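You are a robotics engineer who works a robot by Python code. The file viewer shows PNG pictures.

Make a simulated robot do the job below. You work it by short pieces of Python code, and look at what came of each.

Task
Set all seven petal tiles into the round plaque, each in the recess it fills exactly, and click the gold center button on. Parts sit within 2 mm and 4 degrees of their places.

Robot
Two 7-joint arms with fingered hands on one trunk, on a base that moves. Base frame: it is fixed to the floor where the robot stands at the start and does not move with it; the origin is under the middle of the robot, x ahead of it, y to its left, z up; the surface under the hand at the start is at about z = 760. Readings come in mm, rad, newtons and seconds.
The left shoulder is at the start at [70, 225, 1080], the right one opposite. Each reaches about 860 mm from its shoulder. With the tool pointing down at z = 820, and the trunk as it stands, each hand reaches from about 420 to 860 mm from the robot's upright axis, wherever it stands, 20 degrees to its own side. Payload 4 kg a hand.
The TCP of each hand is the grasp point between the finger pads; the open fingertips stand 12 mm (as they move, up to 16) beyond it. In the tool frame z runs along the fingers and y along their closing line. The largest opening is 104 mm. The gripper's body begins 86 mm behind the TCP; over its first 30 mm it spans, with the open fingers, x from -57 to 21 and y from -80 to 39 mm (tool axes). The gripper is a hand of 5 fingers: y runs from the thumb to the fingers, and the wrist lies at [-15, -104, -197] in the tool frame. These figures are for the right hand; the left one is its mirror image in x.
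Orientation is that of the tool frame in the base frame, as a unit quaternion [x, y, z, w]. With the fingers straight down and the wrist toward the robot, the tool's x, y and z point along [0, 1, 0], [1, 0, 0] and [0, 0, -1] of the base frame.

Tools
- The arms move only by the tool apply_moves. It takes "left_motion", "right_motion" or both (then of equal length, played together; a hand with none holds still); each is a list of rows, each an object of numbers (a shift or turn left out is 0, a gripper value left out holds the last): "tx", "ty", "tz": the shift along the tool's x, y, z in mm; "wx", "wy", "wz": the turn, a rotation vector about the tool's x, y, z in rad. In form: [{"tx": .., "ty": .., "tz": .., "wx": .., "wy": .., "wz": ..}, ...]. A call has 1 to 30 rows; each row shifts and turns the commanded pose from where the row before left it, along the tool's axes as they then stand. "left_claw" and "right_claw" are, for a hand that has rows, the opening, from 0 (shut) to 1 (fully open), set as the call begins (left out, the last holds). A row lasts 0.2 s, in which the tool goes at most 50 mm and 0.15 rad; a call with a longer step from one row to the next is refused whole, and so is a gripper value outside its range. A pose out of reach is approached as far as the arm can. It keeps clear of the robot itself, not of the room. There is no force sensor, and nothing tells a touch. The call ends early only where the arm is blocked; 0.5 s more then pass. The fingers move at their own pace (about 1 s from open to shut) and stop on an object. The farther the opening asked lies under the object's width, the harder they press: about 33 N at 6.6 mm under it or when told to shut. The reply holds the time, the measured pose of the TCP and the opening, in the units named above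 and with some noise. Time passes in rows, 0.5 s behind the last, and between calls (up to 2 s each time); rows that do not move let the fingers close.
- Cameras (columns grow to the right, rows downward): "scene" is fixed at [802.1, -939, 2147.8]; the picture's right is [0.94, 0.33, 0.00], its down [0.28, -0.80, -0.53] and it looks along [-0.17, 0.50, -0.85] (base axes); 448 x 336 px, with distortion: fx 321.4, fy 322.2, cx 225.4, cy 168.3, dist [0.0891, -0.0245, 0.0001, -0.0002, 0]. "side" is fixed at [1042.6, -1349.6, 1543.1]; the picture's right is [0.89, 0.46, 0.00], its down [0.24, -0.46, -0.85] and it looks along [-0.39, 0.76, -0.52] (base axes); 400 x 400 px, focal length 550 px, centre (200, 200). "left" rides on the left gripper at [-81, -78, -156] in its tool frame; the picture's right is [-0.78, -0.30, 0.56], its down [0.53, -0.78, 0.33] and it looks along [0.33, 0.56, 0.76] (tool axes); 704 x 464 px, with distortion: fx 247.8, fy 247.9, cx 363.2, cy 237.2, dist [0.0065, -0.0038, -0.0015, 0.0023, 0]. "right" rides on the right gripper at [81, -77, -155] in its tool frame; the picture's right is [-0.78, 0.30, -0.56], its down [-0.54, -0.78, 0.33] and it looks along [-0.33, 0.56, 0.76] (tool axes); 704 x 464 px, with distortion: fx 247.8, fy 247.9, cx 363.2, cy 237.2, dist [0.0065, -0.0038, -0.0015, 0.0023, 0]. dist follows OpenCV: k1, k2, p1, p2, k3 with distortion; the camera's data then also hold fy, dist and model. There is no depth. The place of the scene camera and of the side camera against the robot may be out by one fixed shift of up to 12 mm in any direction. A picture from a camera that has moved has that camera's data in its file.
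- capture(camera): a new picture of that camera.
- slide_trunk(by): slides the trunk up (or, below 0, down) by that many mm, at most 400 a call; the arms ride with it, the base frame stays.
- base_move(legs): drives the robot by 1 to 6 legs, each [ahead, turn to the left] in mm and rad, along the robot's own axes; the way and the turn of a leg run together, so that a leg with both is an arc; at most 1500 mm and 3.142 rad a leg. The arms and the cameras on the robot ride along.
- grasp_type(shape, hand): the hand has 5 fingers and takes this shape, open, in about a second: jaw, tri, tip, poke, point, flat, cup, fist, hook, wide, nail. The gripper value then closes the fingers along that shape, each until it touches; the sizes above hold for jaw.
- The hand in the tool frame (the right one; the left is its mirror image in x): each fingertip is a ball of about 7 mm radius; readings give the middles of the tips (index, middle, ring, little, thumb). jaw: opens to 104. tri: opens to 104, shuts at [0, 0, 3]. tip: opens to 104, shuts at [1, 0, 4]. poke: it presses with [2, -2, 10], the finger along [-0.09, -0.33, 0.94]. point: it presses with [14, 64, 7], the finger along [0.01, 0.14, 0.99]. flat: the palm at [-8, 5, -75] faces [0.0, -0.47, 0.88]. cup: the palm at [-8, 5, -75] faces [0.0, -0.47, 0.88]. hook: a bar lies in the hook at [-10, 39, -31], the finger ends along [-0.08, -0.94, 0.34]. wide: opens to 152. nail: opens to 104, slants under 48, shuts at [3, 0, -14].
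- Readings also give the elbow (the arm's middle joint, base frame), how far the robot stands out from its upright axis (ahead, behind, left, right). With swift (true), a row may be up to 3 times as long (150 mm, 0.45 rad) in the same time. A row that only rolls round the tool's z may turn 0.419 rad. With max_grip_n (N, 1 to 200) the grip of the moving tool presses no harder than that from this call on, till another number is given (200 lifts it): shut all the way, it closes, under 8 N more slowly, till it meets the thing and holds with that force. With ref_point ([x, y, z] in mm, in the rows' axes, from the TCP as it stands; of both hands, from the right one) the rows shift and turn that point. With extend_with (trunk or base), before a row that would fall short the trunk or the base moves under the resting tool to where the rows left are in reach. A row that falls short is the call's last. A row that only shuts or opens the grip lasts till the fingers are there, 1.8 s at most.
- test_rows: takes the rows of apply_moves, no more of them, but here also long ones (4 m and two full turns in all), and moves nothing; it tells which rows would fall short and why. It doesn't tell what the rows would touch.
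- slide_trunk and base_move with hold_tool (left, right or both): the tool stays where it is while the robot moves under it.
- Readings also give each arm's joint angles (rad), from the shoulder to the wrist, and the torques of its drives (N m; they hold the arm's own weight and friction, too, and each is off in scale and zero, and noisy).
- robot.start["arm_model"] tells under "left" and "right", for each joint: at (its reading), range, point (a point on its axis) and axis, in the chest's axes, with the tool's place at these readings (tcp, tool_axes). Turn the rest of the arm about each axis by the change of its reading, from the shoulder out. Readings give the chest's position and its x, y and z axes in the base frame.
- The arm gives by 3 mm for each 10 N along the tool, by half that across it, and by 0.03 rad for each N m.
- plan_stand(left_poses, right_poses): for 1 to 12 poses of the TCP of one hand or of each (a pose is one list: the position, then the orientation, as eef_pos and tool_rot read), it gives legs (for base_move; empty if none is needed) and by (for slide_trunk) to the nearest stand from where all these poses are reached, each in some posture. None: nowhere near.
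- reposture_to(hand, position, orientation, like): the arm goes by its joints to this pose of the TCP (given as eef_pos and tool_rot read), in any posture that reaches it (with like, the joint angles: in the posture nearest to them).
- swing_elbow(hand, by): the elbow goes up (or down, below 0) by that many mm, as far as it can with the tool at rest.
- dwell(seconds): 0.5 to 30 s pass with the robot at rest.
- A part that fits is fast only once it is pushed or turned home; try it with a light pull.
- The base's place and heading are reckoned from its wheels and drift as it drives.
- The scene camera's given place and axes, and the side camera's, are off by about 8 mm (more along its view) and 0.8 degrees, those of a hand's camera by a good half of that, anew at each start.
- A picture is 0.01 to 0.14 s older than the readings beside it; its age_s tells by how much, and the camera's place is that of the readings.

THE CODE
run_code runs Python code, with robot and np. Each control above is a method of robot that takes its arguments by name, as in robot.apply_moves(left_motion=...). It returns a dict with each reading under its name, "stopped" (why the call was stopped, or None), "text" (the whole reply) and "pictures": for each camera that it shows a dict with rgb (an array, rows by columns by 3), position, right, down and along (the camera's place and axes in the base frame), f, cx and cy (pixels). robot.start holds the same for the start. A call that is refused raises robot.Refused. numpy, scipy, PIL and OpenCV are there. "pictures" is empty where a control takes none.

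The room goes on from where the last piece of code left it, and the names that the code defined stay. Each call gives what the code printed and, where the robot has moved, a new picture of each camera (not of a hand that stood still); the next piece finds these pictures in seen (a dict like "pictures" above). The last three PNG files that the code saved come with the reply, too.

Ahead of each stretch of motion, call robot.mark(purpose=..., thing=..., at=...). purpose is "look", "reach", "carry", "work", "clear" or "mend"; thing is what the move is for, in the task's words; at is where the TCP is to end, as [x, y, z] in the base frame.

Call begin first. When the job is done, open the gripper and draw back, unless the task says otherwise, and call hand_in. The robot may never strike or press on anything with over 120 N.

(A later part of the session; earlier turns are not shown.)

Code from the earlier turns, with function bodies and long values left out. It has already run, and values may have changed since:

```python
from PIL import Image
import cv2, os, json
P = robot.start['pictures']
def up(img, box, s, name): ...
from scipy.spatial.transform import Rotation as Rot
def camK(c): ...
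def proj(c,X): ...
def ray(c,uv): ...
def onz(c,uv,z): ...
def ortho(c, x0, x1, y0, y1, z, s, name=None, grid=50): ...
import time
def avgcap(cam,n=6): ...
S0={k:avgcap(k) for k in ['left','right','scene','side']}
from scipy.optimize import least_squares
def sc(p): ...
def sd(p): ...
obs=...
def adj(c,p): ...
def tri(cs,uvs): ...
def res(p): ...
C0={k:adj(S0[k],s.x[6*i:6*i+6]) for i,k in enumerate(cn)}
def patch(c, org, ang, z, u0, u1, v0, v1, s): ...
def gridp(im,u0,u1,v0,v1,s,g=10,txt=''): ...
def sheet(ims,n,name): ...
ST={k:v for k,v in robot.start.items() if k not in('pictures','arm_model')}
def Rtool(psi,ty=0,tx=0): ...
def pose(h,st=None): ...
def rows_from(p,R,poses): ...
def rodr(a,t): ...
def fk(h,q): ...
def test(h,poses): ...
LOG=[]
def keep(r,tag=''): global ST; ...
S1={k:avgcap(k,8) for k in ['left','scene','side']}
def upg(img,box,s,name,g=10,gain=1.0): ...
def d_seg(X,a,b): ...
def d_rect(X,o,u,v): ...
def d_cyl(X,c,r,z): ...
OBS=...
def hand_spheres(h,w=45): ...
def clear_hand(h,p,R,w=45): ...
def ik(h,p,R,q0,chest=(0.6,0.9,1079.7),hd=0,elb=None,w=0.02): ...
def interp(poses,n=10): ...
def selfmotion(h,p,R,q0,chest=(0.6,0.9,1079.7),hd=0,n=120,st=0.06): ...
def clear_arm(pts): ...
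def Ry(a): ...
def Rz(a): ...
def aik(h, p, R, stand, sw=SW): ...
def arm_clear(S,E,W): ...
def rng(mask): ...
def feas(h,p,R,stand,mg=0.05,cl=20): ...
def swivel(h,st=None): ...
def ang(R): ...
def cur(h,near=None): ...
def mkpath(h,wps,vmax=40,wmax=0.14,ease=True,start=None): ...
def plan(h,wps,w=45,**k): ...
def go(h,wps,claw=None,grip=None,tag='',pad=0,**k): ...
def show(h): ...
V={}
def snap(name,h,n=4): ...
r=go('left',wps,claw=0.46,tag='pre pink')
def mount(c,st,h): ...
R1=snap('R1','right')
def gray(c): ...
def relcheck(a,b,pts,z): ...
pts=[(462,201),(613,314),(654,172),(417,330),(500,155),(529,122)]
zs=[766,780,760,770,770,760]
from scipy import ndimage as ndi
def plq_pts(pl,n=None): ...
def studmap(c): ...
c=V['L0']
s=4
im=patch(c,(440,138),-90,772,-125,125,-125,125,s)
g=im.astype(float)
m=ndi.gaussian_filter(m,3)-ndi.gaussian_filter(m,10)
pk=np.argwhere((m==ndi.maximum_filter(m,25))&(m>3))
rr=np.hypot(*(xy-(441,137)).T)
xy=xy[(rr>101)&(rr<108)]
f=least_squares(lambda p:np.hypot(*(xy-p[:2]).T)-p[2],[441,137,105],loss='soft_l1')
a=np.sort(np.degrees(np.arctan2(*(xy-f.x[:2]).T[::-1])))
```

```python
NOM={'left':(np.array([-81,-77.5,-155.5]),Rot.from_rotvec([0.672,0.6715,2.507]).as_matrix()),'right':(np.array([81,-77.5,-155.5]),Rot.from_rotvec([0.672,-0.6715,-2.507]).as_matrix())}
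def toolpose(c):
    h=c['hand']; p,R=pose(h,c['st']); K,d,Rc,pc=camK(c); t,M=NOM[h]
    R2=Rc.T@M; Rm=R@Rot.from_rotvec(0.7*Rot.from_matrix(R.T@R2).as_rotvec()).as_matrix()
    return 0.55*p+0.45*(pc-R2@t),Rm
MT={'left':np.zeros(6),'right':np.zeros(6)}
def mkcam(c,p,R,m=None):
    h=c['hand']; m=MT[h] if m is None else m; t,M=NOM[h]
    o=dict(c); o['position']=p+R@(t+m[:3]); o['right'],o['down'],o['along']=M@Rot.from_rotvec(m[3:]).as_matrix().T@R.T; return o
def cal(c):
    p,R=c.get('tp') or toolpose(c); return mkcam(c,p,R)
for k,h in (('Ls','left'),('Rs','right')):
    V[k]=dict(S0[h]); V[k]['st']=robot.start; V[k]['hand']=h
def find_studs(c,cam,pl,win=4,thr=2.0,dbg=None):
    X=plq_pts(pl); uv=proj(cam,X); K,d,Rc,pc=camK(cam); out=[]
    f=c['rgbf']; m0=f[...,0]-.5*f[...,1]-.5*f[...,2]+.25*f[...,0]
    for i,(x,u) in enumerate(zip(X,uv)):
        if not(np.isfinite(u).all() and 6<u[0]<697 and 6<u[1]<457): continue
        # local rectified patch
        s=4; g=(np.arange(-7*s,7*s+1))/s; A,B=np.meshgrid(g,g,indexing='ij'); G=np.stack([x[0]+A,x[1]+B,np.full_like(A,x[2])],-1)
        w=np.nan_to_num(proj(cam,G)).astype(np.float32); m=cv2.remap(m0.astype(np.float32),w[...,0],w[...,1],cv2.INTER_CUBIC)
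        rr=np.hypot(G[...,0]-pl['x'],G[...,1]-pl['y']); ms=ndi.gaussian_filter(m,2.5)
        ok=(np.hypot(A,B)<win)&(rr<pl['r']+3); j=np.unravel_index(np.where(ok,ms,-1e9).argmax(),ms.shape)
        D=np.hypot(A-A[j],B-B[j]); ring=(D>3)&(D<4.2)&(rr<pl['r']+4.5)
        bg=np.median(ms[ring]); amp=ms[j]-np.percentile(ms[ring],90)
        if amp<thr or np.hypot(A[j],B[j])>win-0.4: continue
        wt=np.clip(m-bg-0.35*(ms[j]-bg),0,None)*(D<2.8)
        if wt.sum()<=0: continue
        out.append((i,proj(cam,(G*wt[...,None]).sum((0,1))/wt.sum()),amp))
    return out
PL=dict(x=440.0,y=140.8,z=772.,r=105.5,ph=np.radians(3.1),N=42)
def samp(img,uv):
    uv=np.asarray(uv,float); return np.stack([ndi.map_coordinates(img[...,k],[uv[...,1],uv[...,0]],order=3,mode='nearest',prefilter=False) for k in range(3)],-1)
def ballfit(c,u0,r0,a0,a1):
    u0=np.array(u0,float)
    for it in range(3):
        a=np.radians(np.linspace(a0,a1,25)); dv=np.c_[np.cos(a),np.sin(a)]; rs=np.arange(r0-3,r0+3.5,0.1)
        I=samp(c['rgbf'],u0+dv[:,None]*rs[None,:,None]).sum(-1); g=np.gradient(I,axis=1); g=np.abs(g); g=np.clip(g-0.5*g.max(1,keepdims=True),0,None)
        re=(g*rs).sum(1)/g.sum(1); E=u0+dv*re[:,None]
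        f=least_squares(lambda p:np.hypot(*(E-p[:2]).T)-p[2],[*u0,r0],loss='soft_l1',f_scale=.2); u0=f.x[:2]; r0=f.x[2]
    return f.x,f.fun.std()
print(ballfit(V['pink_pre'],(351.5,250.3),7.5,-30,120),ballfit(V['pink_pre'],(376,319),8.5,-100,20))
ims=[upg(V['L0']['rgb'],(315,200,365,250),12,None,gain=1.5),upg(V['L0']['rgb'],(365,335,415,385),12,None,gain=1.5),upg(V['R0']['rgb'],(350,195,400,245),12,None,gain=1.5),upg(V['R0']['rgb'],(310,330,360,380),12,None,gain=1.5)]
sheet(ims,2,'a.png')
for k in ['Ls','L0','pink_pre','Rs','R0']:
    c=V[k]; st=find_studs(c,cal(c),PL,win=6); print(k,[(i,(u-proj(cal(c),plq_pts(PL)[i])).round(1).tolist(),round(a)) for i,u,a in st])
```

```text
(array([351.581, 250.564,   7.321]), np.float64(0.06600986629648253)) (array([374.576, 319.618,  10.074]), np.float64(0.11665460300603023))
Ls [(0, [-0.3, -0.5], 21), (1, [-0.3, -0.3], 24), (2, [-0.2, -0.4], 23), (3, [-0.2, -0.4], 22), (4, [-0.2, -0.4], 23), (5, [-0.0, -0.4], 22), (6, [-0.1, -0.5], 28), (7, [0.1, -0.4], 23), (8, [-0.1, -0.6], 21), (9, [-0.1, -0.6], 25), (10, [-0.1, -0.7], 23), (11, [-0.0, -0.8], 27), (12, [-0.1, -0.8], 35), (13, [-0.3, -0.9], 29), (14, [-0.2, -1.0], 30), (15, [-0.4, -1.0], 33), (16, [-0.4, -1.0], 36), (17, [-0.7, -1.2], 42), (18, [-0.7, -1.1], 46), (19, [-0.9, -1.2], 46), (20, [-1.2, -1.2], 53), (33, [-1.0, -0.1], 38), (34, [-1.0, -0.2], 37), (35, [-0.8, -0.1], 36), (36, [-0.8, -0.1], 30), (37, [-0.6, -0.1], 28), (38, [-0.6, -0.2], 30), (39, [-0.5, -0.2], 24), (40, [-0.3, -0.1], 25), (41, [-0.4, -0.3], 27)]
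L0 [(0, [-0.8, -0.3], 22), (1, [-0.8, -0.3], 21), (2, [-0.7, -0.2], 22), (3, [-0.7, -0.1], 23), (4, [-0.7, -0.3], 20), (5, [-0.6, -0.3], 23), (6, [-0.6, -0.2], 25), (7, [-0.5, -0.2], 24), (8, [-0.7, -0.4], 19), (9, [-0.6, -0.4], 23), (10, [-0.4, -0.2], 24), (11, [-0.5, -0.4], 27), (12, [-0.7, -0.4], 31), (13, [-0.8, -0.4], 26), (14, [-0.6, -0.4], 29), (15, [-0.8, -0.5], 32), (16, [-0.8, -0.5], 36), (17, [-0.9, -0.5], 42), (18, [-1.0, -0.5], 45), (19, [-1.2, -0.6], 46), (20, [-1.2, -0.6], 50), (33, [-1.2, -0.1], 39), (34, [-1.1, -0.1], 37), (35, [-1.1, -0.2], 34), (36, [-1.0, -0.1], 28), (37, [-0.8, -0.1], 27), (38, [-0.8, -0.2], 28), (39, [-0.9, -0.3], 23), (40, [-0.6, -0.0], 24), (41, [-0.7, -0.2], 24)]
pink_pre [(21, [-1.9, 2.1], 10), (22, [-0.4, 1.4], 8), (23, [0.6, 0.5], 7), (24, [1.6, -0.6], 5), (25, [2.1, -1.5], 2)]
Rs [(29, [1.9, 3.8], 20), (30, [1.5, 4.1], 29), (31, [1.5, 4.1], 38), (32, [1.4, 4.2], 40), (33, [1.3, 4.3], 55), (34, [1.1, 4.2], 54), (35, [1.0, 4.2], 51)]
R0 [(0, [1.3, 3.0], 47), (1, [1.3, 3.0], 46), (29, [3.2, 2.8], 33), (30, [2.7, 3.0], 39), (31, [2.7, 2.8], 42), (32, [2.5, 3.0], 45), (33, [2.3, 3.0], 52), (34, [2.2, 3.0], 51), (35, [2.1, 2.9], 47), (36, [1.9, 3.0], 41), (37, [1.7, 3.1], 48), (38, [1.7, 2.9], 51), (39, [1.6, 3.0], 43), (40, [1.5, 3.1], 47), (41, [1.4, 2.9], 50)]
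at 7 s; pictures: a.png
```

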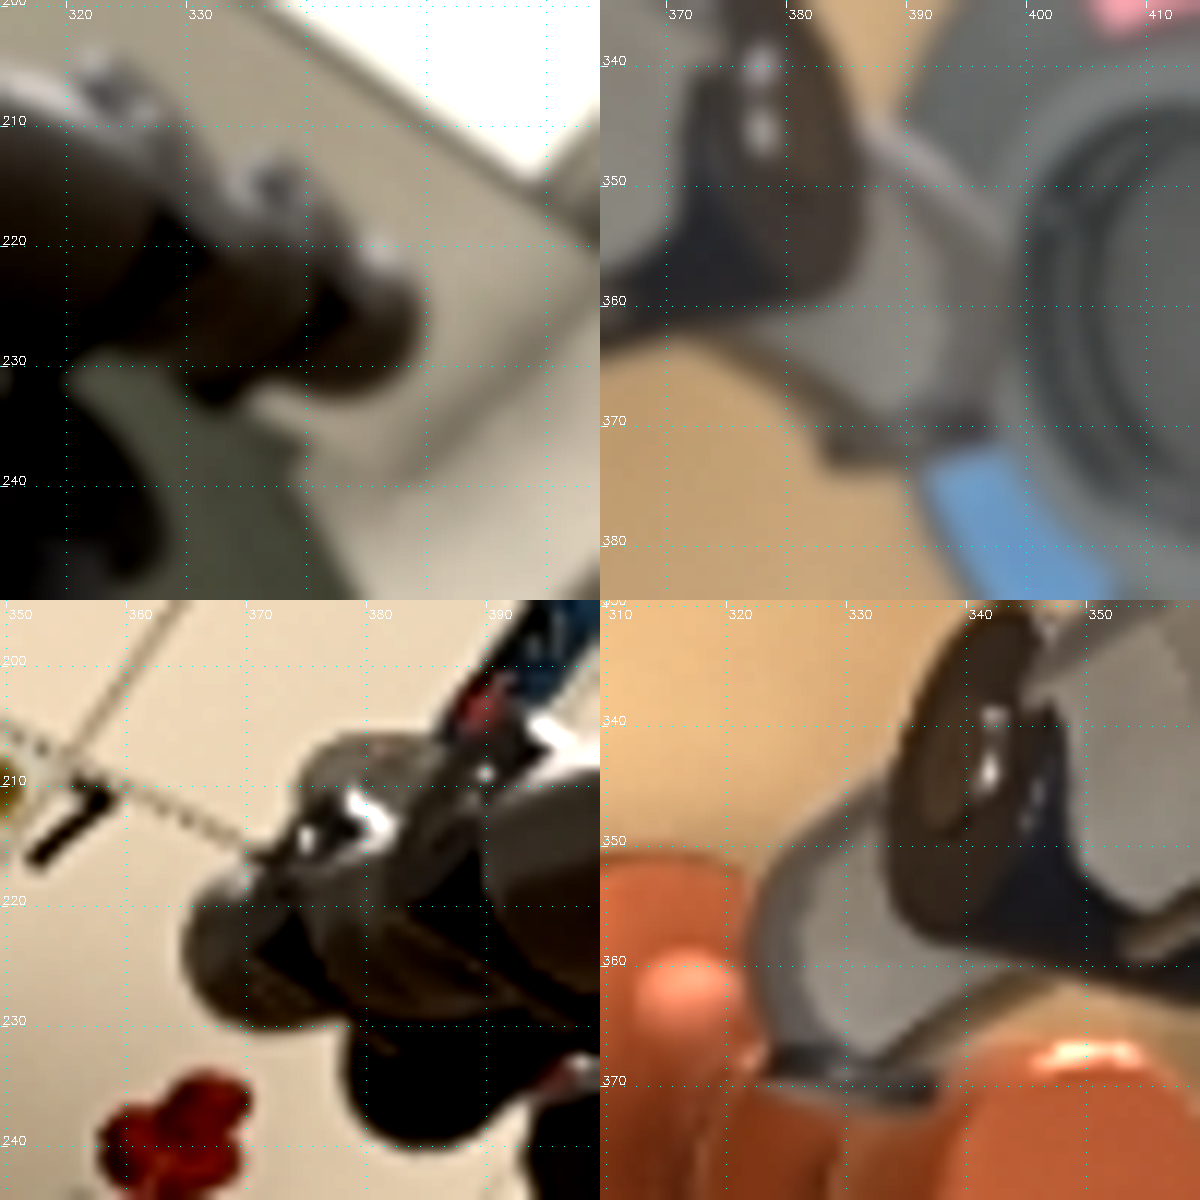

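```python
from scipy.sparse import lil_matrix
for k in ('scene','side'): V[k]=dict(S0[k]); V[k]['hand']=None
PT={}
for n,o in obs.items():
    for k,uv in o.items(): PT.setdefault(n,{})[{'left':'Ls','right':'Rs'}.get(k,k)]=uv
for n,uv in dict(c1TL=(70.5,135.5),c1TR=(137.5,30.5),c1FR=(263.5,75.5),c1FL=(262,170),c1BL=(214.5,211),red=(417.5,428)).items(): PT[n]['pink_pre']=uv
BALL=[]  # (view, finger index, u, v)
def addball(k,f,u0,r0,a0,a1):
    x,s=ballfit(V[k],u0,r0,a0,a1); print(k,f,x,round(s,2)); BALL.append((k,f,x[0],x[1]))
addball('pink_pre',0,(351.5,250.3),7.5,-30,120); addball('pink_pre',4,(376,319),8.5,-100,20)
addball('L0',0,(343,226),6.5,-20,120); addball('R0',0,(371.5,224),6.8,80,200); addball('R0',4,(333,358),11,150,235)
STUD={k:find_studs(V[k],cal(V[k]),PL,win=6,thr=12) for k in ['Ls','L0','Rs','R0']}
GRP={}  # view -> stand group with its own planar offset
OFF={}
XP={}
def BA(verbose=True):
    views=sorted({k for o in PT.values() for k in o}|set(STUD)); hv=[k for k in views if V[k]['hand']]; fv=[k for k in views if not V[k]['hand']]
    names=list(PT); groups=sorted({GRP[k] for k in hv if k in GRP}); tp={k:toolpose(V[k]) for k in hv}
    idx={}; x0=[]
    def add(n,v): idx[n]=slice(len(x0),len(x0)+len(v)); x0.extend(v)
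    add('left',MT['left']); add('right',MT['right']); add('pl',[PL[k] for k in ('x','y','z','r','ph')]); add('zt',[760.])
    for g in groups: add(('g',g),OFF.get(g,np.zeros(3)))
    for k in views: add(('v',k),np.zeros(6))
    for n in names: add(('p',n),XP[n] if n in XP else tri([cal(V[k]) if V[k]['hand'] else V[k] for k in PT[n]],list(PT[n].values())))
    def cams(x):
        cs={};tps={}
        for k in hv:
            d=x[idx[('v',k)]]; p,R=tp[k]; p=p+d[:3]; R=Rot.from_rotvec(d[3:]).as_matrix()@R
            if k in GRP:
                o=x[idx[('g',GRP[k])]]; G=Rz(o[2]); p=G@(p-(440,140,0))+(440+o[0],140+o[1],0); R=G@R
            tps[k]=(p,R); cs[k]=mkcam(V[k],p,R,x[idx[V[k]['hand']]])
        for k in fv: cs[k]=adj(V[k],x[idx[('v',k)]])
        return cs,tps
    def res(x,parts=False):
        cs,tps=cams(x); r={}
        pl=dict(zip(('x','y','z','r','ph'),x[idx['pl']]),N=42); SP=plq_pts(pl)
        for k,L in STUD.items():
            if L: r['s_'+k]=((proj(cs[k],SP[[l[0] for l in L]])-np.array([l[1] for l in L]))/0.25).ravel()
        for n in names:
            X=x[idx[('p',n)]]; r['p_'+n]=np.concatenate([(proj(cs[k],X)-uv)/0.7 for k,uv in PT[n].items()])
            if n in('c1BR','c1BL','c2BL','tB','tF','c1FL','c1FR'): r['z_'+n]=[(X[2]-x[idx['zt']][0]-(0 if n[0]=='t' else 0.7))/1.0]
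        for j,(k,f,u,v) in enumerate(BALL):
            h=V[k]['hand']; r[f'b_{k}_{f}']=(proj(mkcam(V[k],np.zeros(3),np.eye(3),x[idx[h]]),V[k]['st'][h+'_fingertips'][f])-(u,v))/0.9
        for h in('left','right'): r['m_'+h]=x[idx[h]]/np.r_[[3.5]*3,[.006]*3]
        for k in hv: r['v_'+k]=x[idx[('v',k)]]/np.r_[[.6]*3,[.0012]*3]
        for k in fv: r['v_'+k]=x[idx[('v',k)]]/np.r_[[9]*3,[.012]*3]
        for g in groups: r['g_%s'%g]=x[idx[('g',g)]]/np.array([20,20,.04])
        r['zt']=(x[idx['zt']]-760)/3
        return r if parts else np.concatenate(list(r.values()))
    s=least_squares(res,np.array(x0,float),loss='soft_l1',f_scale=2,x_scale='jac',max_nfev=25); x=s.x
    sd_=np.sqrt(np.diag(np.linalg.inv(s.jac.T@s.jac)))
    for h in('left','right'): MT[h]=x[idx[h]].copy()
    PL.update(zip(('x','y','z','r','ph'),x[idx['pl']])); PL['zt']=x[idx['zt']][0]
    for g in groups: OFF[g]=x[idx[('g',g)]].copy()
    cs,tps=cams(x)
    for k in hv: V[k]['tp']=tps[k]
    for k in fv: C0[k]=cs[k]
    for n in names: XP[n]=x[idx[('p',n)]].copy()
    if verbose:
        print('cost',round(s.cost,1),'n',len(s.fun))
        for n in ['left','right','pl','zt']+[('g',g) for g in groups]: print(n,x[idx[n]].round(4).tolist(),'±',sd_[idx[n]].round(4).tolist())
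        print({k:round(float(np.sqrt(np.mean(np.square(v)))),1) for k,v in res(x,True).items() if np.sqrt(np.mean(np.square(v)))>1.1})
BA()
STUD['pink_pre']=find_studs(V['pink_pre'],cal(V['pink_pre']),PL,win=4,thr=4); print([(i,(u-proj(cal(V['pink_pre']),plq_pts(PL)[i])).round(1).tolist(),round(a)) for i,u,a in STUD['pink_pre']])
BA()
```

```text
pink_pre 0 [351.581 250.564   7.321] 0.07
pink_pre 4 [374.576 319.618  10.074] 0.12
L0 0 [342.246 225.608   7.442] 0.14
R0 0 [371.789 223.506   7.082] 0.07
R0 4 [334.96  359.599  13.732] 0.43
cost 140.4 n 334
left [-0.0901, -0.3204, -0.1549, 0.0003, -0.0002, 0.0009] ± [1.346, 1.1925, 1.6283, 0.0019, 0.002, 0.0026]
right [0.9884, 0.1863, -2.1588, -0.001, 0.0016, 0.005] ± [1.2233, 1.5144, 1.6579, 0.0038, 0.0038, 0.0025]
pl [439.9417, 140.5397, 771.8473, 105.6191, 0.053] ± [1.2402, 1.0821, 3.2281, 0.5428, 0.0026]
zt [766.5634] ± [2.4598]
{'p_c1TL': 1.2, 'p_c1FL': 2.4, 'z_c1FL': 2.9, 'p_c1BL': 2.1, 'z_c1BL': 1.9, 'p_candle': 1.5, 'p_ring': 2.1, 'p_yring': 1.3, 'p_red': 1.4, 'b_pink_pre_0': 3.1, 'b_pink_pre_4': 4.8, 'b_L0_0': 2.7, 'b_R0_0': 1.6, 'b_R0_4': 4.6, 'v_Rs': 1.5, 'zt': 2.2}
[(22, [-1.1, 1.6], 8), (23, [-0.0, 0.7], 7), (24, [1.0, -0.4], 5), (25, [1.8, -1.6], 5)]
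cost 95.6 n 342
left [-1.0596, -3.0511, 0.7013, 0.0002, -0.0039, 0.0059] ± [0.7451, 0.8121, 0.9002, 0.0016, 0.0018, 0.0023]
right [5.2841, -3.0561, -4.461, -0.0018, -0.0153, 0.0094] ± [1.2188, 0.9123, 1.1479, 0.0037, 0.0034, 0.0021]
pl [437.1172, 138.0216, 768.0763, 106.1778, 0.0474] ± [0.8069, 0.63, 1.2648, 0.2118, 0.0024]
zt [757.4492] ± [1.6801]
{'s_pink_pre': 4.7, 'p_c1FL': 1.9, 'p_c1BL': 1.4, 'b_pink_pre_4': 1.6, 'b_R0_0': 1.3, 'm_right': 1.5}
at 7 s; pictures: none, as the robot has not moved
```

```python
class _S: pass
_lsq=least_squares
def gn(res,x0,iters=12,fs=2.0,eps=1e-5,**k):
    x=np.array(x0,float); lam=1e-6
    cost=lambda r:(fs*fs*(np.sqrt(1+(r/fs)**2)-1)).sum()
    r=res(x)
    for it in range(iters):
        J=np.array([(res(x+eps*e)-r)/eps for e in np.eye(len(x))]).T
        w=(1+(r/fs)**2)**-0.25; Jw=J*w[:,None]; H=Jw.T@Jw; g=Jw.T@(r*w)
        for t in range(8):
            dx=-np.linalg.solve(H+lam*np.diag(np.diag(H))+1e-12*np.eye(len(x)),g); r2=res(x+dx)
            if np.isfinite(r2).all() and cost(r2)<=cost(r): break
            lam=max(lam*10,1e-4)
        else: break
        d=cost(r)-cost(r2); x=x+dx; r=r2; lam/=10
        if d<1e-3: break
    s=_S(); s.x=x; s.fun=r; s.jac=Jw; s.cost=cost(r); return s
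def least_squares(res,x0,**k):
    if k.get('max_nfev')==25: return gn(res,x0)
    return _lsq(res,x0,**k)
del STUD['pink_pre']
BALL=[b for b in BALL if not(b[0]=='R0' and b[1]==4)]
t0=time.time(); BA(); print(time.time()-t0)
c=cal(V['pink_pre']); im=upg(c['rgb'],(250,140,360,230),10,None,g=0,gain=1.5)
for u in proj(c,plq_pts(PL)): cv2.circle(im,(int((u[0]-250+.5)*10),int((u[1]-140+.5)*10)),3,(0,255,0),-1)
Image.fromarray(im).save('a.png')
print({k:v.round(1).tolist() for k,v in XP.items()})
```

```text
cost 31.6 n 332
left [-3.0072, -4.1469, -2.3167, 0.0035, -0.0049, -0.0002] ± [0.8309, 0.8035, 1.0864, 0.0017, 0.0018, 0.0023]
right [3.2452, -2.5017, -6.5019, 0.0005, -0.0114, 0.0024] ± [1.3182, 1.562, 1.2539, 0.0037, 0.0033, 0.0023]
pl [435.0255, 135.7225, 774.5767, 105.3618, 0.0546] ± [0.9288, 0.6682, 2.2507, 0.3917, 0.0024]
zt [759.0921] ± [1.7722]
{'b_pink_pre_0': 1.1, 'm_right': 1.2}
5.576791524887085
{'c1TL': [712.8, 14.8, 1021.5], 'c1TR': [804.5, -392.8, 1021.8], 'c1FR': [658.2, -424.9, 759.9], 'c1BR': [843.8, -383.6, 759.7], 'c1FL': [565.6, -17.2, 760.3], 'c1BL': [751.5, 25.1, 759.4], 'c2TL': [519.6, -504.0, 1022.8], 'c2BL': [557.3, -490.6, 759.8], 'bowl': [453.1, -138.4, 816.9], 'candle': [473.2, -304.6, 882.1], 'ring': [324.1, -134.9, 764.6], 'yring': [796.7, -559.4, 773.3], 'tB': [663.7, 593.2, 759.1], 'tF': [114.5, 464.2, 759.0], 'peg': [435.2, 135.4, 779.6], 'holder': [468.6, 388.0, 787.8], 'red': [229.2, 401.5, 792.7], 'vasetop': [773.4, -737.4, 896.0]}
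at 7 s; pictures: a.png
```

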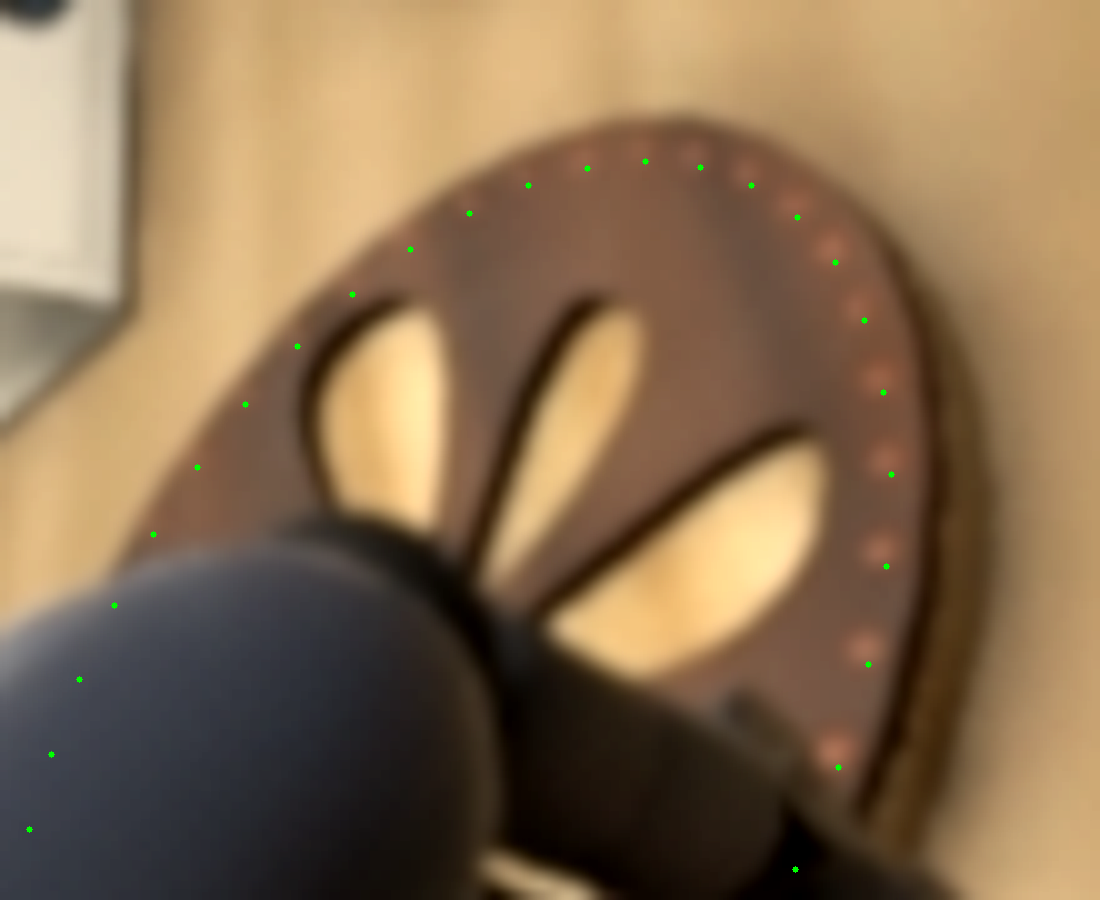

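```python
STUD['pink_pre']=find_studs(V['pink_pre'],cal(V['pink_pre']),PL,win=6,thr=4); print([(i,(u-proj(cal(V['pink_pre']),plq_pts(PL)[i])).round(1).tolist(),round(a)) for i,u,a in STUD['pink_pre']])
del PT['red']
BA()
def r2(a): c,s=np.cos(a),np.sin(a); return np.array([[c,-s],[s,c]])
def resamp(C,n=120,sm=0):
    C=np.r_[C,C[:1]]; d=np.r_[0,np.cumsum(np.linalg.norm(np.diff(C,axis=0),axis=1))]; t=np.linspace(0,d[-1],n,endpoint=False)
    O=np.c_[np.interp(t,d,C[:,0]),np.interp(t,d,C[:,1])]
    if sm: O=ndi.gaussian_filter1d(O,sm,axis=0,mode='wrap')
    if area(O)<0: O=O[::-1]
    return O
def area(C): return 0.5*np.sum(C[:,0]*np.roll(C[:,1],-1)-C[:,1]*np.roll(C[:,0],-1))
def centroid(C):
    x,y=C.T; x1,y1=np.roll(x,-1),np.roll(y,-1); k=x*y1-x1*y; return np.array([((x+x1)*k).sum(),((y+y1)*k).sum()])/(3*k.sum())
def normals(C):
    t=np.roll(C,-1,0)-np.roll(C,1,0); t/=np.linalg.norm(t,axis=1,keepdims=True); return np.c_[t[:,1],-t[:,0]]
def z3(C,z): return np.concatenate([C,np.full(C.shape[:-1]+(1,),z)],-1)
def sampc(c,uv):
    uv=np.nan_to_num(uv,nan=-5).astype(np.float32); sh=uv.shape[:-1]
    if 'coef' not in c: c['coef']=np.stack([ndi.spline_filter(c['rgbf'][...,k].astype(float),3) for k in range(3)],-1)
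    return samp(c['coef'],uv)
def edges(c,X,N,w=2.5,mode='abs',step=0.1):
    # X 3D points, N 3D unit normals; offset (mm) of the strongest edge, its strength, colours inside and outside
    t=np.arange(-w-1,w+1.001,step); I=sampc(c,proj(c,X[:,None]+N[:,None]*t[None,:,None]))
    G=np.gradient(ndi.gaussian_filter1d(I,2,axis=1),axis=1)/step
    g=np.linalg.norm(G,axis=2) if isinstance(mode,str) else np.clip(-G@np.asarray(mode),0,None)
    k=int(1/step); j=g[:,k:-k].argmax(1)+k; off=np.zeros(len(X))
    for i in range(len(X)):
        a=b=j[i]; th=0.6*g[i,j[i]]
        while a>0 and g[i,a-1]>th and j[i]-a<15: a-=1
        while b<len(t)-1 and g[i,b+1]>th and b-j[i]<15: b+=1
        ww=g[i,a:b+1]-th+1e-9; off[i]=(ww*t[a:b+1]).sum()/ww.sum()
    ii=np.arange(len(X)); n=int(1.6/step)
    return off,g[ii,j],I[ii,np.clip(j-n,0,len(t)-1)],I[ii,np.clip(j+n,0,len(t)-1)]
def outline(c,seed,z,tol=28,name=None,box=60,chroma=0.035):
    s=4; im=patch(c,seed,0,z,-box,box,-box,box,s).astype(float); im=ndi.gaussian_filter(im,(1,1,0)); n=im.shape[0]//2
    ref=np.median(im[n-12:n+12,n-12:n+12].reshape(-1,3),0); ch=im/(im.sum(2,keepdims=True)+1e-6)
    m=(np.linalg.norm(ch-ref/ref.sum(),axis=2)<chroma)&(np.abs(im.mean(2)-ref.mean())<tol)
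    m=ndi.binary_opening(ndi.binary_fill_holes(m),iterations=4); lab,_=ndi.label(m); m=ndi.binary_fill_holes(lab==lab[n,n])
    cs=max(cv2.findContours(m.astype(np.uint8),0,1)[0],key=len)[:,0].astype(float)
    C=resamp(np.c_[seed[0]-box+(cs[:,0]+.5)/s,seed[1]+box-(cs[:,1]+.5)/s],120,1)
    for it in range(2):
        N=normals(C); off,g,ci,co=edges(c,z3(C,z),z3(N,0),w=1.8 if it==0 else .8)
        off=ndi.median_filter(off,5,mode='wrap'); C=resamp(C+N*off[:,None],120,0.7)
    return C
def draw(c,curves,name,s=8,mg=25,gain=1.3,box=None):
    U=[proj(c,X) for X,col in curves]; A=np.concatenate(U); A=A[np.isfinite(A).all(1)]
    box=box or (max(0,int(A[:,0].min()-mg)),max(0,int(A[:,1].min()-mg)),min(704,int(A[:,0].max()+mg)),min(464,int(A[:,1].max()+mg)))
    im=upg(c['rgb'],box,s,None,g=0,gain=gain).copy()
    for u,(X,col) in zip(U,curves):
        for p in u[np.isfinite(u).all(1)]: cv2.circle(im,(int((p[0]-box[0]+.5)*s),int((p[1]-box[1]+.5)*s)),1,col,-1)
    if name: Image.fromarray(im).save(name)
    return im
def pinch(C,phi0,span=25):
    # for each axis direction: the two extreme points across it; best where they face each other
    out=[]; Cs=resamp(C,600,8)
    for phi in np.arange(phi0-span,phi0+span,0.5):
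        U=Cs@r2(np.radians(phi)); wa=np.exp((U[:,1]-U[:,1].max())/0.25); wb=np.exp(-(U[:,1]-U[:,1].min())/0.25)
        ua=(wa*U[:,0]).sum()/wa.sum(); ub=(wb*U[:,0]).sum()/wb.sum()
        out.append((abs(ua-ub),phi,r2(np.radians(phi))@[(ua+ub)/2,(U[:,1].max()+U[:,1].min())/2],np.ptp(U[:,1]),np.ptp(U[:,0])))
    o=min(out,key=lambda o:o[0]); return o[1:]
c=cal(V['pink_pre']); seed=onz(c,(413,300),774)[0,:2]
C=outline(c,seed,774); phi,g,w,L=pinch(C,20); print(phi,g,w,L,centroid(C))
draw(c,[(z3(C,774),(0,255,0)),(z3(C,759.5),(0,255,255)),(z3(g[None],774),(255,255,255))],'a.png',s=10)
```

```text
[(18, [-0.2, -1.7], 14), (19, [-0.5, -1.6], 11), (20, [-0.5, -1.6], 11), (21, [-0.3, -1.5], 8), (22, [-0.3, -1.5], 7), (23, [-0.4, -1.4], 6), (24, [-0.3, -1.4], 7), (25, [-0.0, -1.2], 5)]
cost 33.9 n 342
left [-3.6446, -4.6944, -3.255, 0.0041, -0.005, -0.0018] ± [0.7249, 0.7366, 0.9417, 0.0015, 0.0018, 0.0022]
right [3.3599, -3.2953, -7.3329, -0.0003, -0.012, 0.0006] ± [1.318, 1.5321, 1.2002, 0.0037, 0.0031, 0.0021]
pl [434.2343, 135.0121, 776.3523, 105.1452, 0.0565] ± [0.8474, 0.5971, 1.1955, 0.191, 0.0023]
zt [759.7942] ± [1.5857]
{'b_pink_pre_0': 1.2, 'm_right': 1.3}
18.0 [238.042 304.941] 26.04376037022209 50.6388483237472 [231.726 303.931]
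at 7 s; pictures: a.png
```

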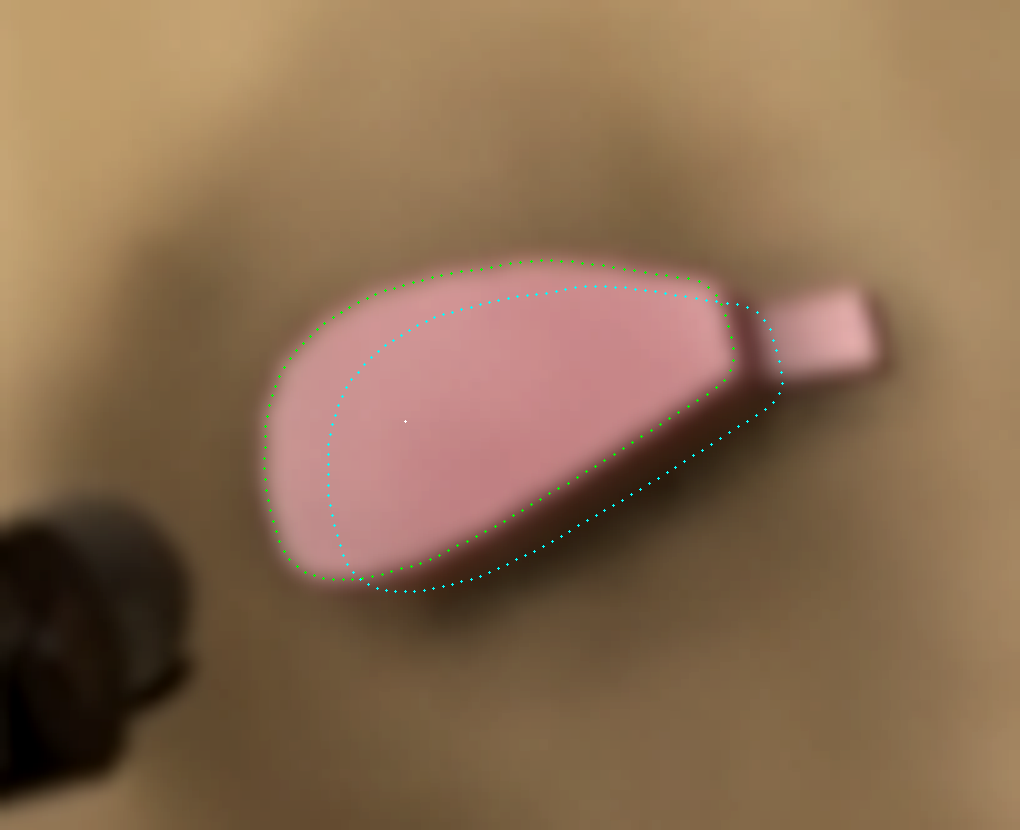

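```python
OBS['red']=lambda X:d_cyl(X,(233,392),24,803); OBS['glass']=lambda X:d_cyl(X,(348,336),22,902)
TPL={'pink':(C-g)@r2(np.radians(phi))}
wps=[(237.5,304,810,-72),(236.5,304.4,774,-72)]
plan('left',wps,vmax=28)
r=go('left',wps,claw=0.40,vmax=28,tag='at pink'); c=snap('pink_at','left'); print(toolpose(c)[0])
c=cal(c)
draw(c,[(z3(C,774),(0,255,0)),(z3(C,760),(0,255,255))],'a.png',s=9,mg=35)
```

```text
5 rows; min clearance (16, 'red') at row 4 | every row is in reach
t 7.9 left [236.2  306.1  774.4  -72.17  -0.32   0.17] grip 42.5 idx [ 0.1 27.7  3.5] thumb [  0.  -27.9   3.1] swivel 66 [99.] ['glass'] q [-0.698, 0.607, 0.323, 2.107, 1.29, -1.283, -1.311] tau [-1.46, 5.48, 4.84, 5.29, 0.55, 0.23, 0.1] chest [0.8, 0.4, 1230.0]
[236.268 305.908 774.511]
at 8 s; pictures: scene, left, side, a.png
```

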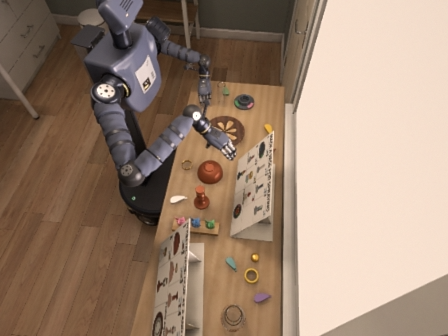

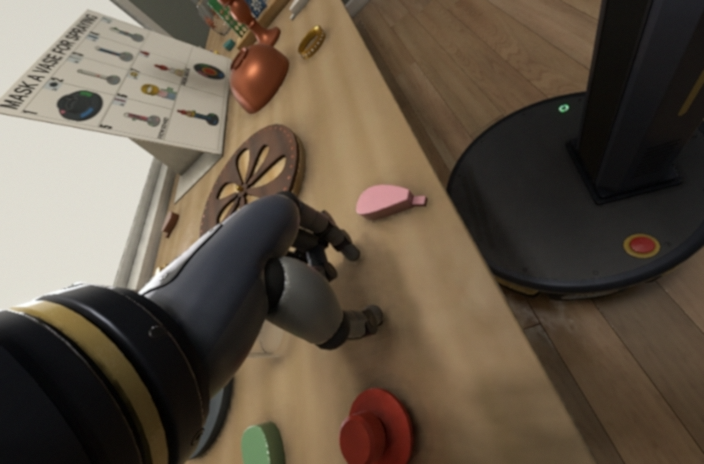

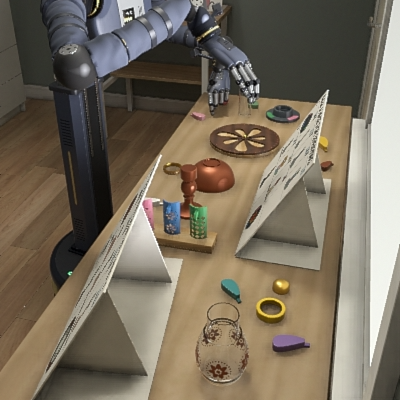

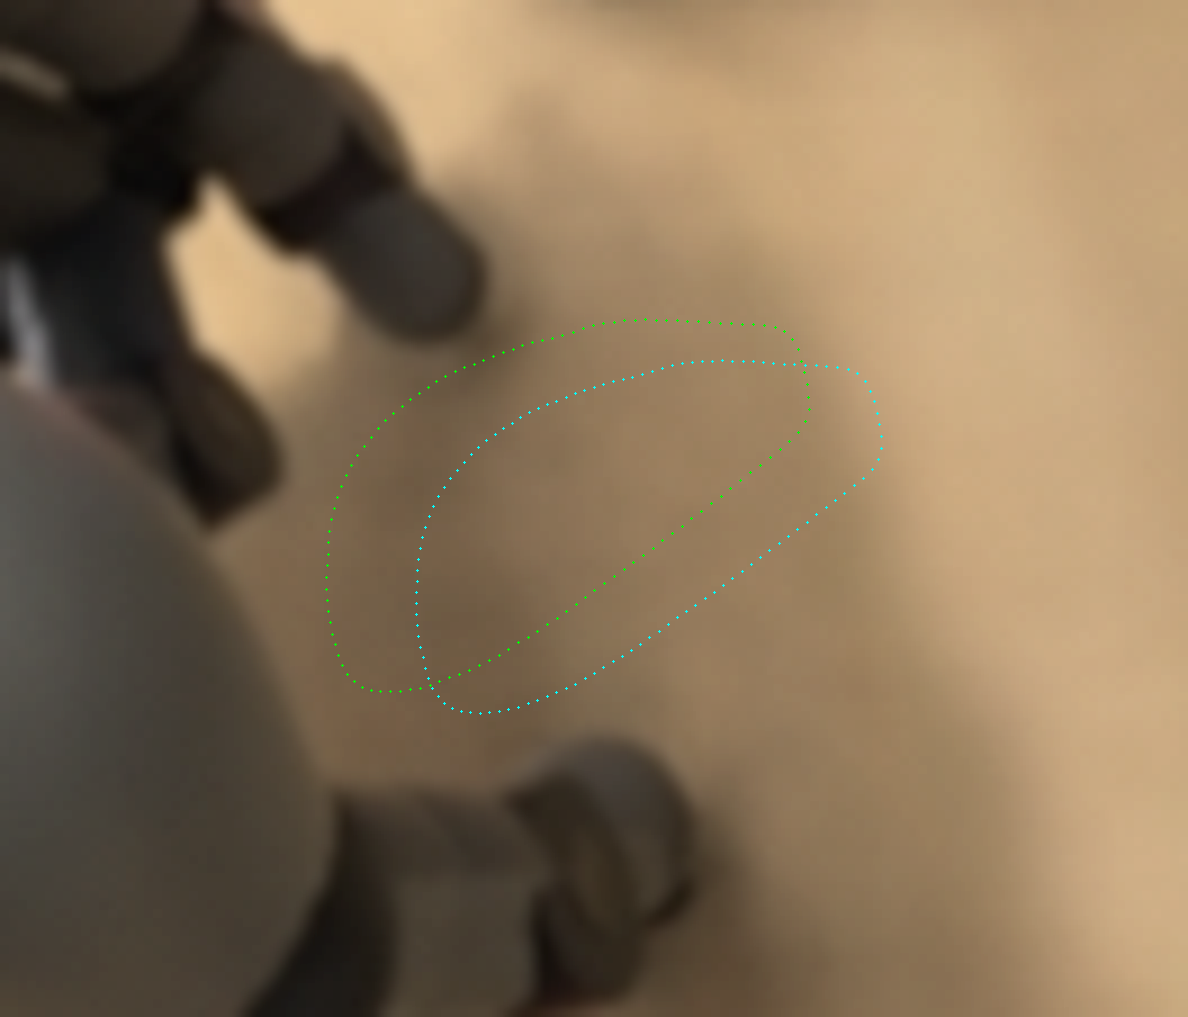

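```python
c=V['pink_at']
STUD['pink_at']=find_studs(c,cal(c),PL,win=6,thr=4); print([(i,(u-proj(cal(c),plq_pts(PL)[i])).round(1).tolist(),round(a)) for i,u,a in STUD['pink_at']])
addball('pink_at',0,(353,254),7.5,-30,120); addball('pink_at',4,(373,316),9.5,-100,20)
cc=cal(c)
seed=onz(cc,(382,199),773)[0,:2]; C2=outline(cc,seed,773); phi2,g2,w,L=pinch(C2,0,50); print(phi2,g2,w,L,centroid(C2))
draw(cc,[(z3(C2,773),(0,255,0)),(z3(C2,760),(0,255,255))],'a.png',s=10)
im=upg(c['rgb'],(0,0,340,260),3.5,None,g=20,gain=1.2).copy()
for n in ['c1TL','c1TR','c1FR','c1FL','c1BL','bowl','ring','peg']:
    u=proj(cc,XP[n]); cv2.circle(im,(int((u[0]+.5)*3.5),int((u[1]+.5)*3.5)),2,(255,0,0),-1); print(n,u)
Image.fromarray(im).save('b.png')
S2={k:avgcap(k,4) for k in ('scene','side')}
a=np.hstack([upg(x['side']['rgb'],(170,70,340,180),4,None,g=0) for x in (S1,S2)]); b=np.hstack([upg(x['scene']['rgb'],(150,60,320,170),4,None,g=0) for x in (S1,S2)])
Image.fromarray(np.vstack([a,b])).save('c.png')
```

```text
[(18, [-0.2, -0.2], 12), (19, [-0.1, 0.3], 12), (20, [-0.0, 0.0], 10), (21, [0.1, -0.0], 9), (22, [-0.1, 0.2], 7), (23, [-0.2, 0.3], 5), (24, [-0.1, 0.2], 4), (25, [0.0, 0.1], 4)]
pink_at 0 [352.429 253.562   7.356] 0.05
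pink_at 4 [370.897 316.975  12.67 ] 0.39
-6.0 [220.766 235.198] 26.161706451978972 50.80299621579235 [214.421 236.996]
c1TL [-12.464 109.243]
c1TR [86.534  8.352]
c1FR [231.55   59.888]
c1FL [221.886 153.906]
c1BL [173.583 202.683]
bowl [239.01   58.505]
ring [310.26  40.01]
peg [238.834 187.97 ]
at 8 s; pictures: a.png, b.png, c.png
```

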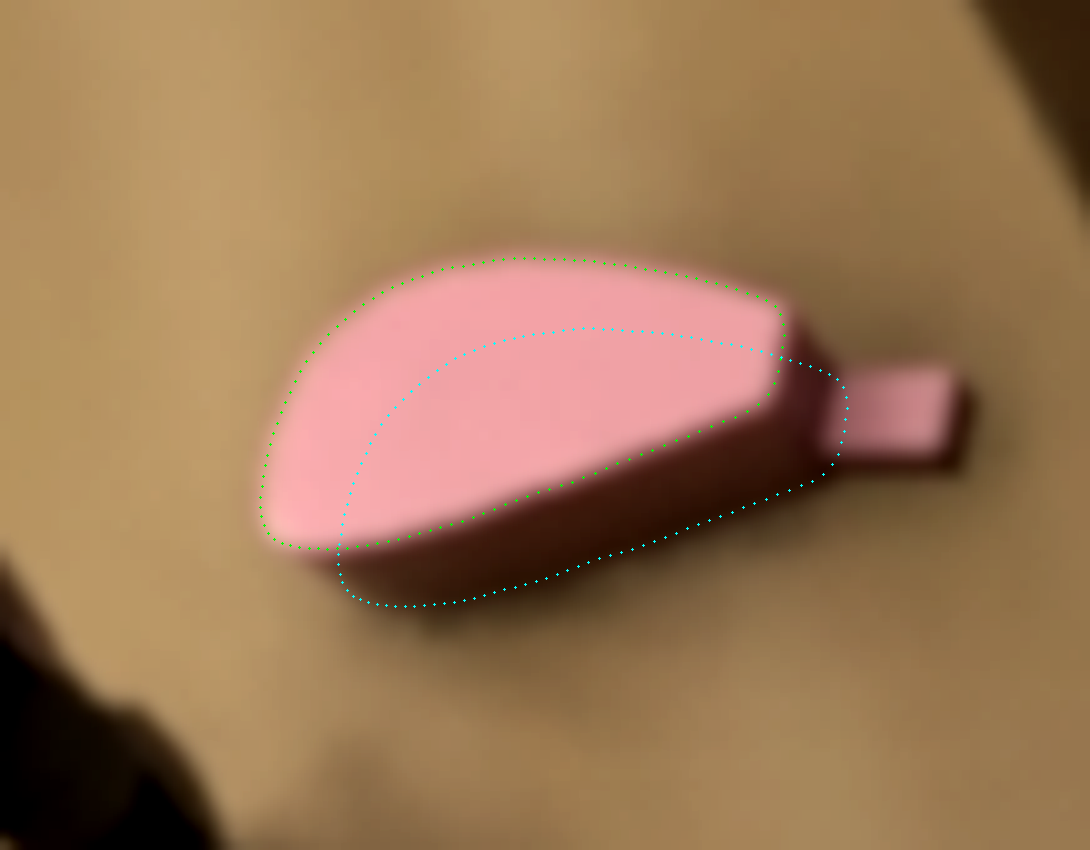

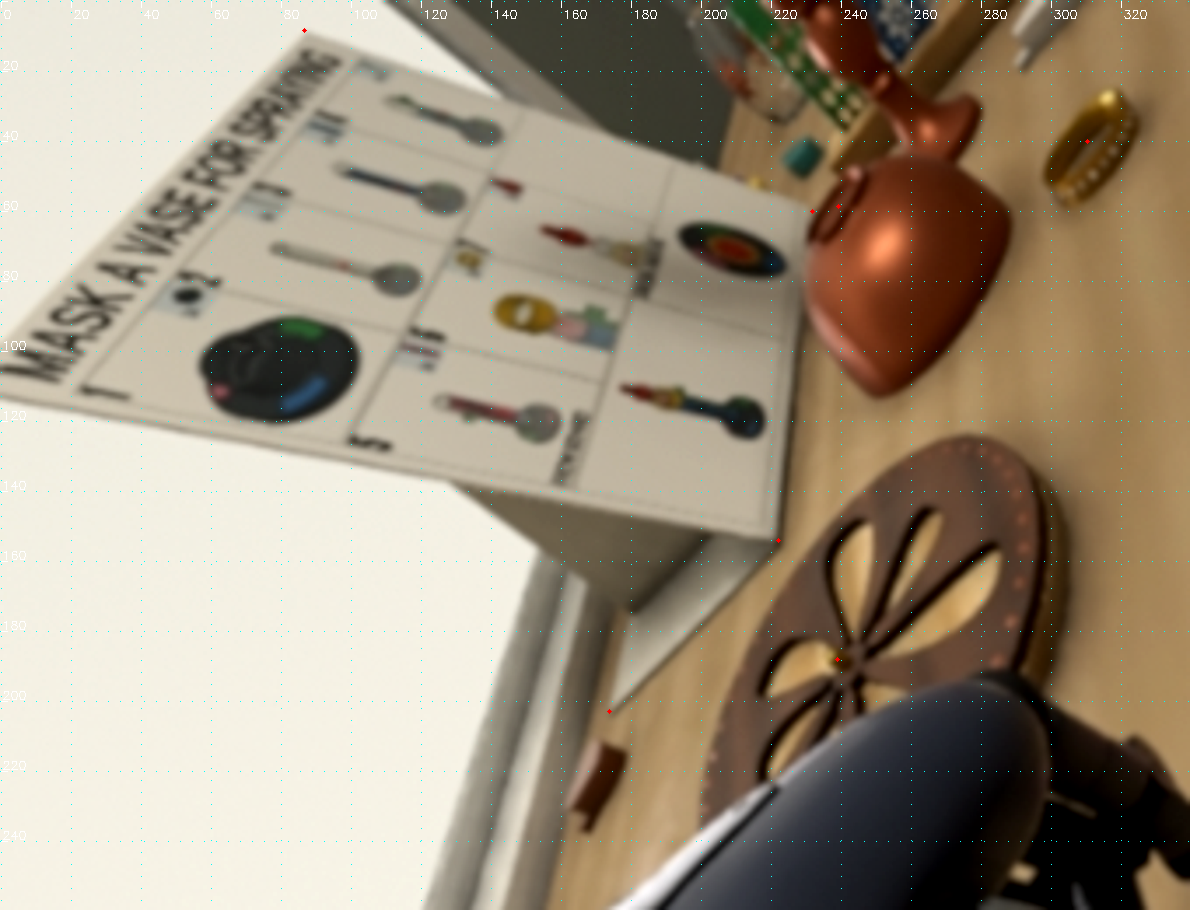

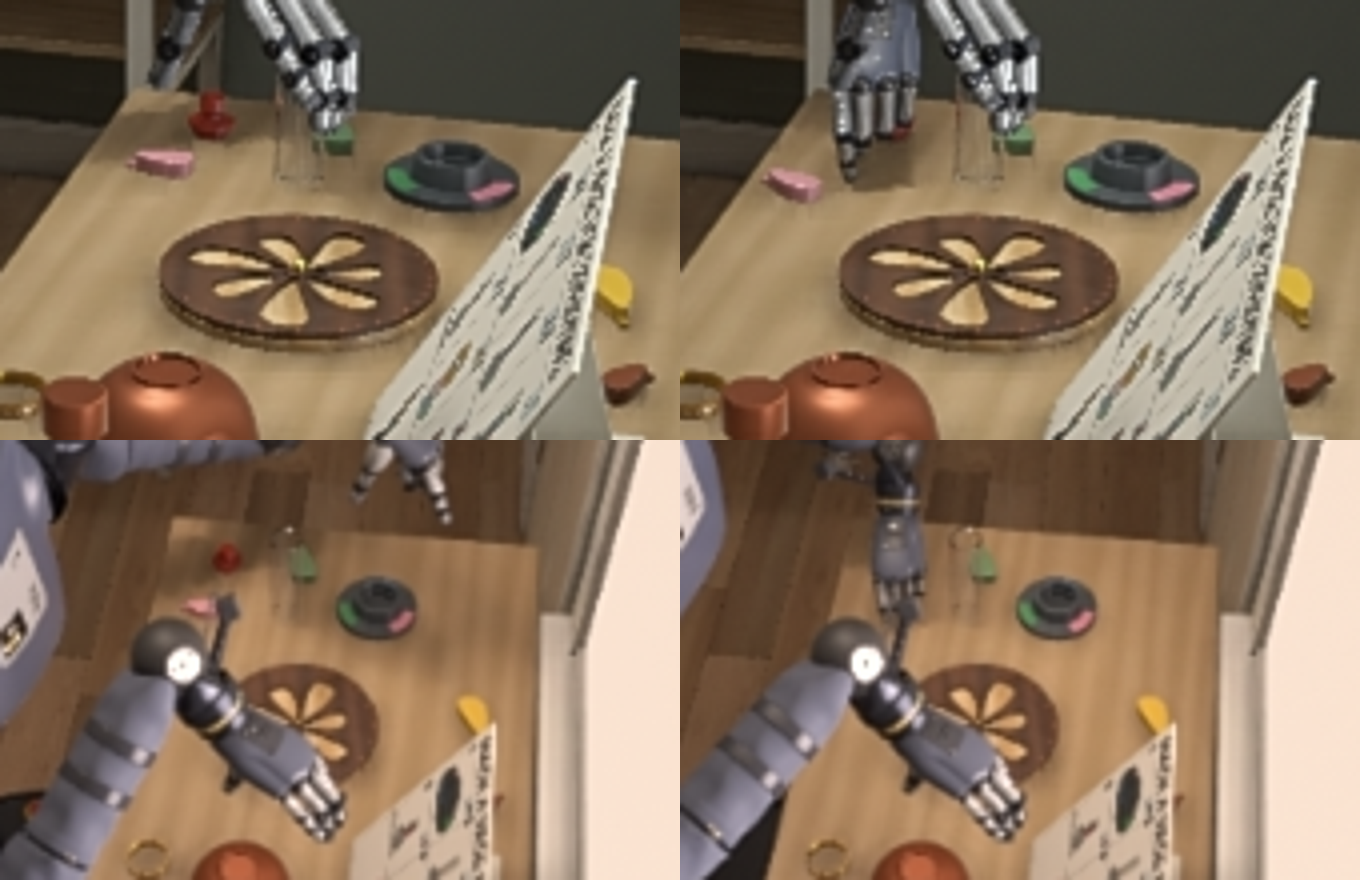

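```python
BALL=[b for b in BALL if not(b[0]=='pink_at' and b[1]==4)]
PT['c1FL']['pink_at']=(221.8,153.8); PT['c1BL']['pink_at']=(173.7,202.5)
BA()
cc=cal(V['pink_at']); C2=outline(cc,seed,773.3); phi2,g2,w,L=pinch(C2,0,50); print(phi2,g2,w,L)
gp=g2-1.5*np.array([np.cos(np.radians(phi2)),np.sin(np.radians(phi2))])
psi=phi2-90
wps=[(236,302,798,-74),(226,262,812,-88),(gp[0],gp[1],797,psi),(gp[0],gp[1],786,psi),(gp[0],gp[1],773.5,psi)]
ps,out=plan('left',wps,vmax=20); print(out.round(1))
robot.mark(purpose='mend',thing='pink petal tile',at=[float(gp[0]),float(gp[1]),773.5])
r=go('left',wps,claw=0.46,vmax=20,tag='at pink2'); c=snap('pink_at2','left'); print(toolpose(c)[0])
draw(cal(c),[(z3(C2,773.3),(0,255,0)),(z3(C2,760),(0,255,255))],'a.png',s=9,mg=35)
```

```text
cost 36.3 n 370
left [-3.831, -4.7194, -3.4892, 0.0038, -0.005, -0.0019] ± [0.6701, 0.6988, 0.892, 0.0013, 0.0016, 0.0021]
right [3.398, -3.4262, -7.4714, -0.0008, -0.0123, 0.0006] ± [1.3045, 1.5259, 1.1876, 0.0037, 0.0031, 0.002]
pl [434.3216, 134.8514, 776.5604, 105.1299, 0.0565] ± [0.8256, 0.5422, 1.0363, 0.1588, 0.0022]
zt [760.1749] ± [1.4686]
{'m_right': 1.3}
-6.0 [220.475 235.146] 26.185672171961897 50.84528045481238
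8 rows; min clearance (18, 'red') at row 0 | every row is in reach
[[236.2 305.5 783.8 -72.4  -0.2   0.1]
 [235.6 299.3 801.1 -75.1   0.    0. ]
 [231.4 282.6 808.6 -81.1   0.    0. ]
 [226.7 264.6 811.9 -87.1   0.    0. ]
 [222.1 247.  808.1 -92.6   0.    0. ]
 [219.  235.3 795.2 -96.    0.    0. ]
 [219.  235.3 780.1 -96.    0.    0. ]
 [219.  235.3 773.5 -96.    0.    0. ]]
t 9.9 left [219.   236.3  773.5  -96.07  -0.01   0.23] grip 47.0 idx [ 0.1 30.9  4. ] thumb [  0.4 -31.1   3. ] swivel 62 [61.] ['glass'] q [-0.56, 0.691, 0.019, 2.182, 1.215, -1.375, -1.396] tau [0.34, 5.4, 4.01, 5.57, 0.68, 0.18, 0.07] chest [0.5, 0.2, 1230.2]
[218.544 235.933 773.398]
at 10 s; pictures: scene, left, side, a.png
```

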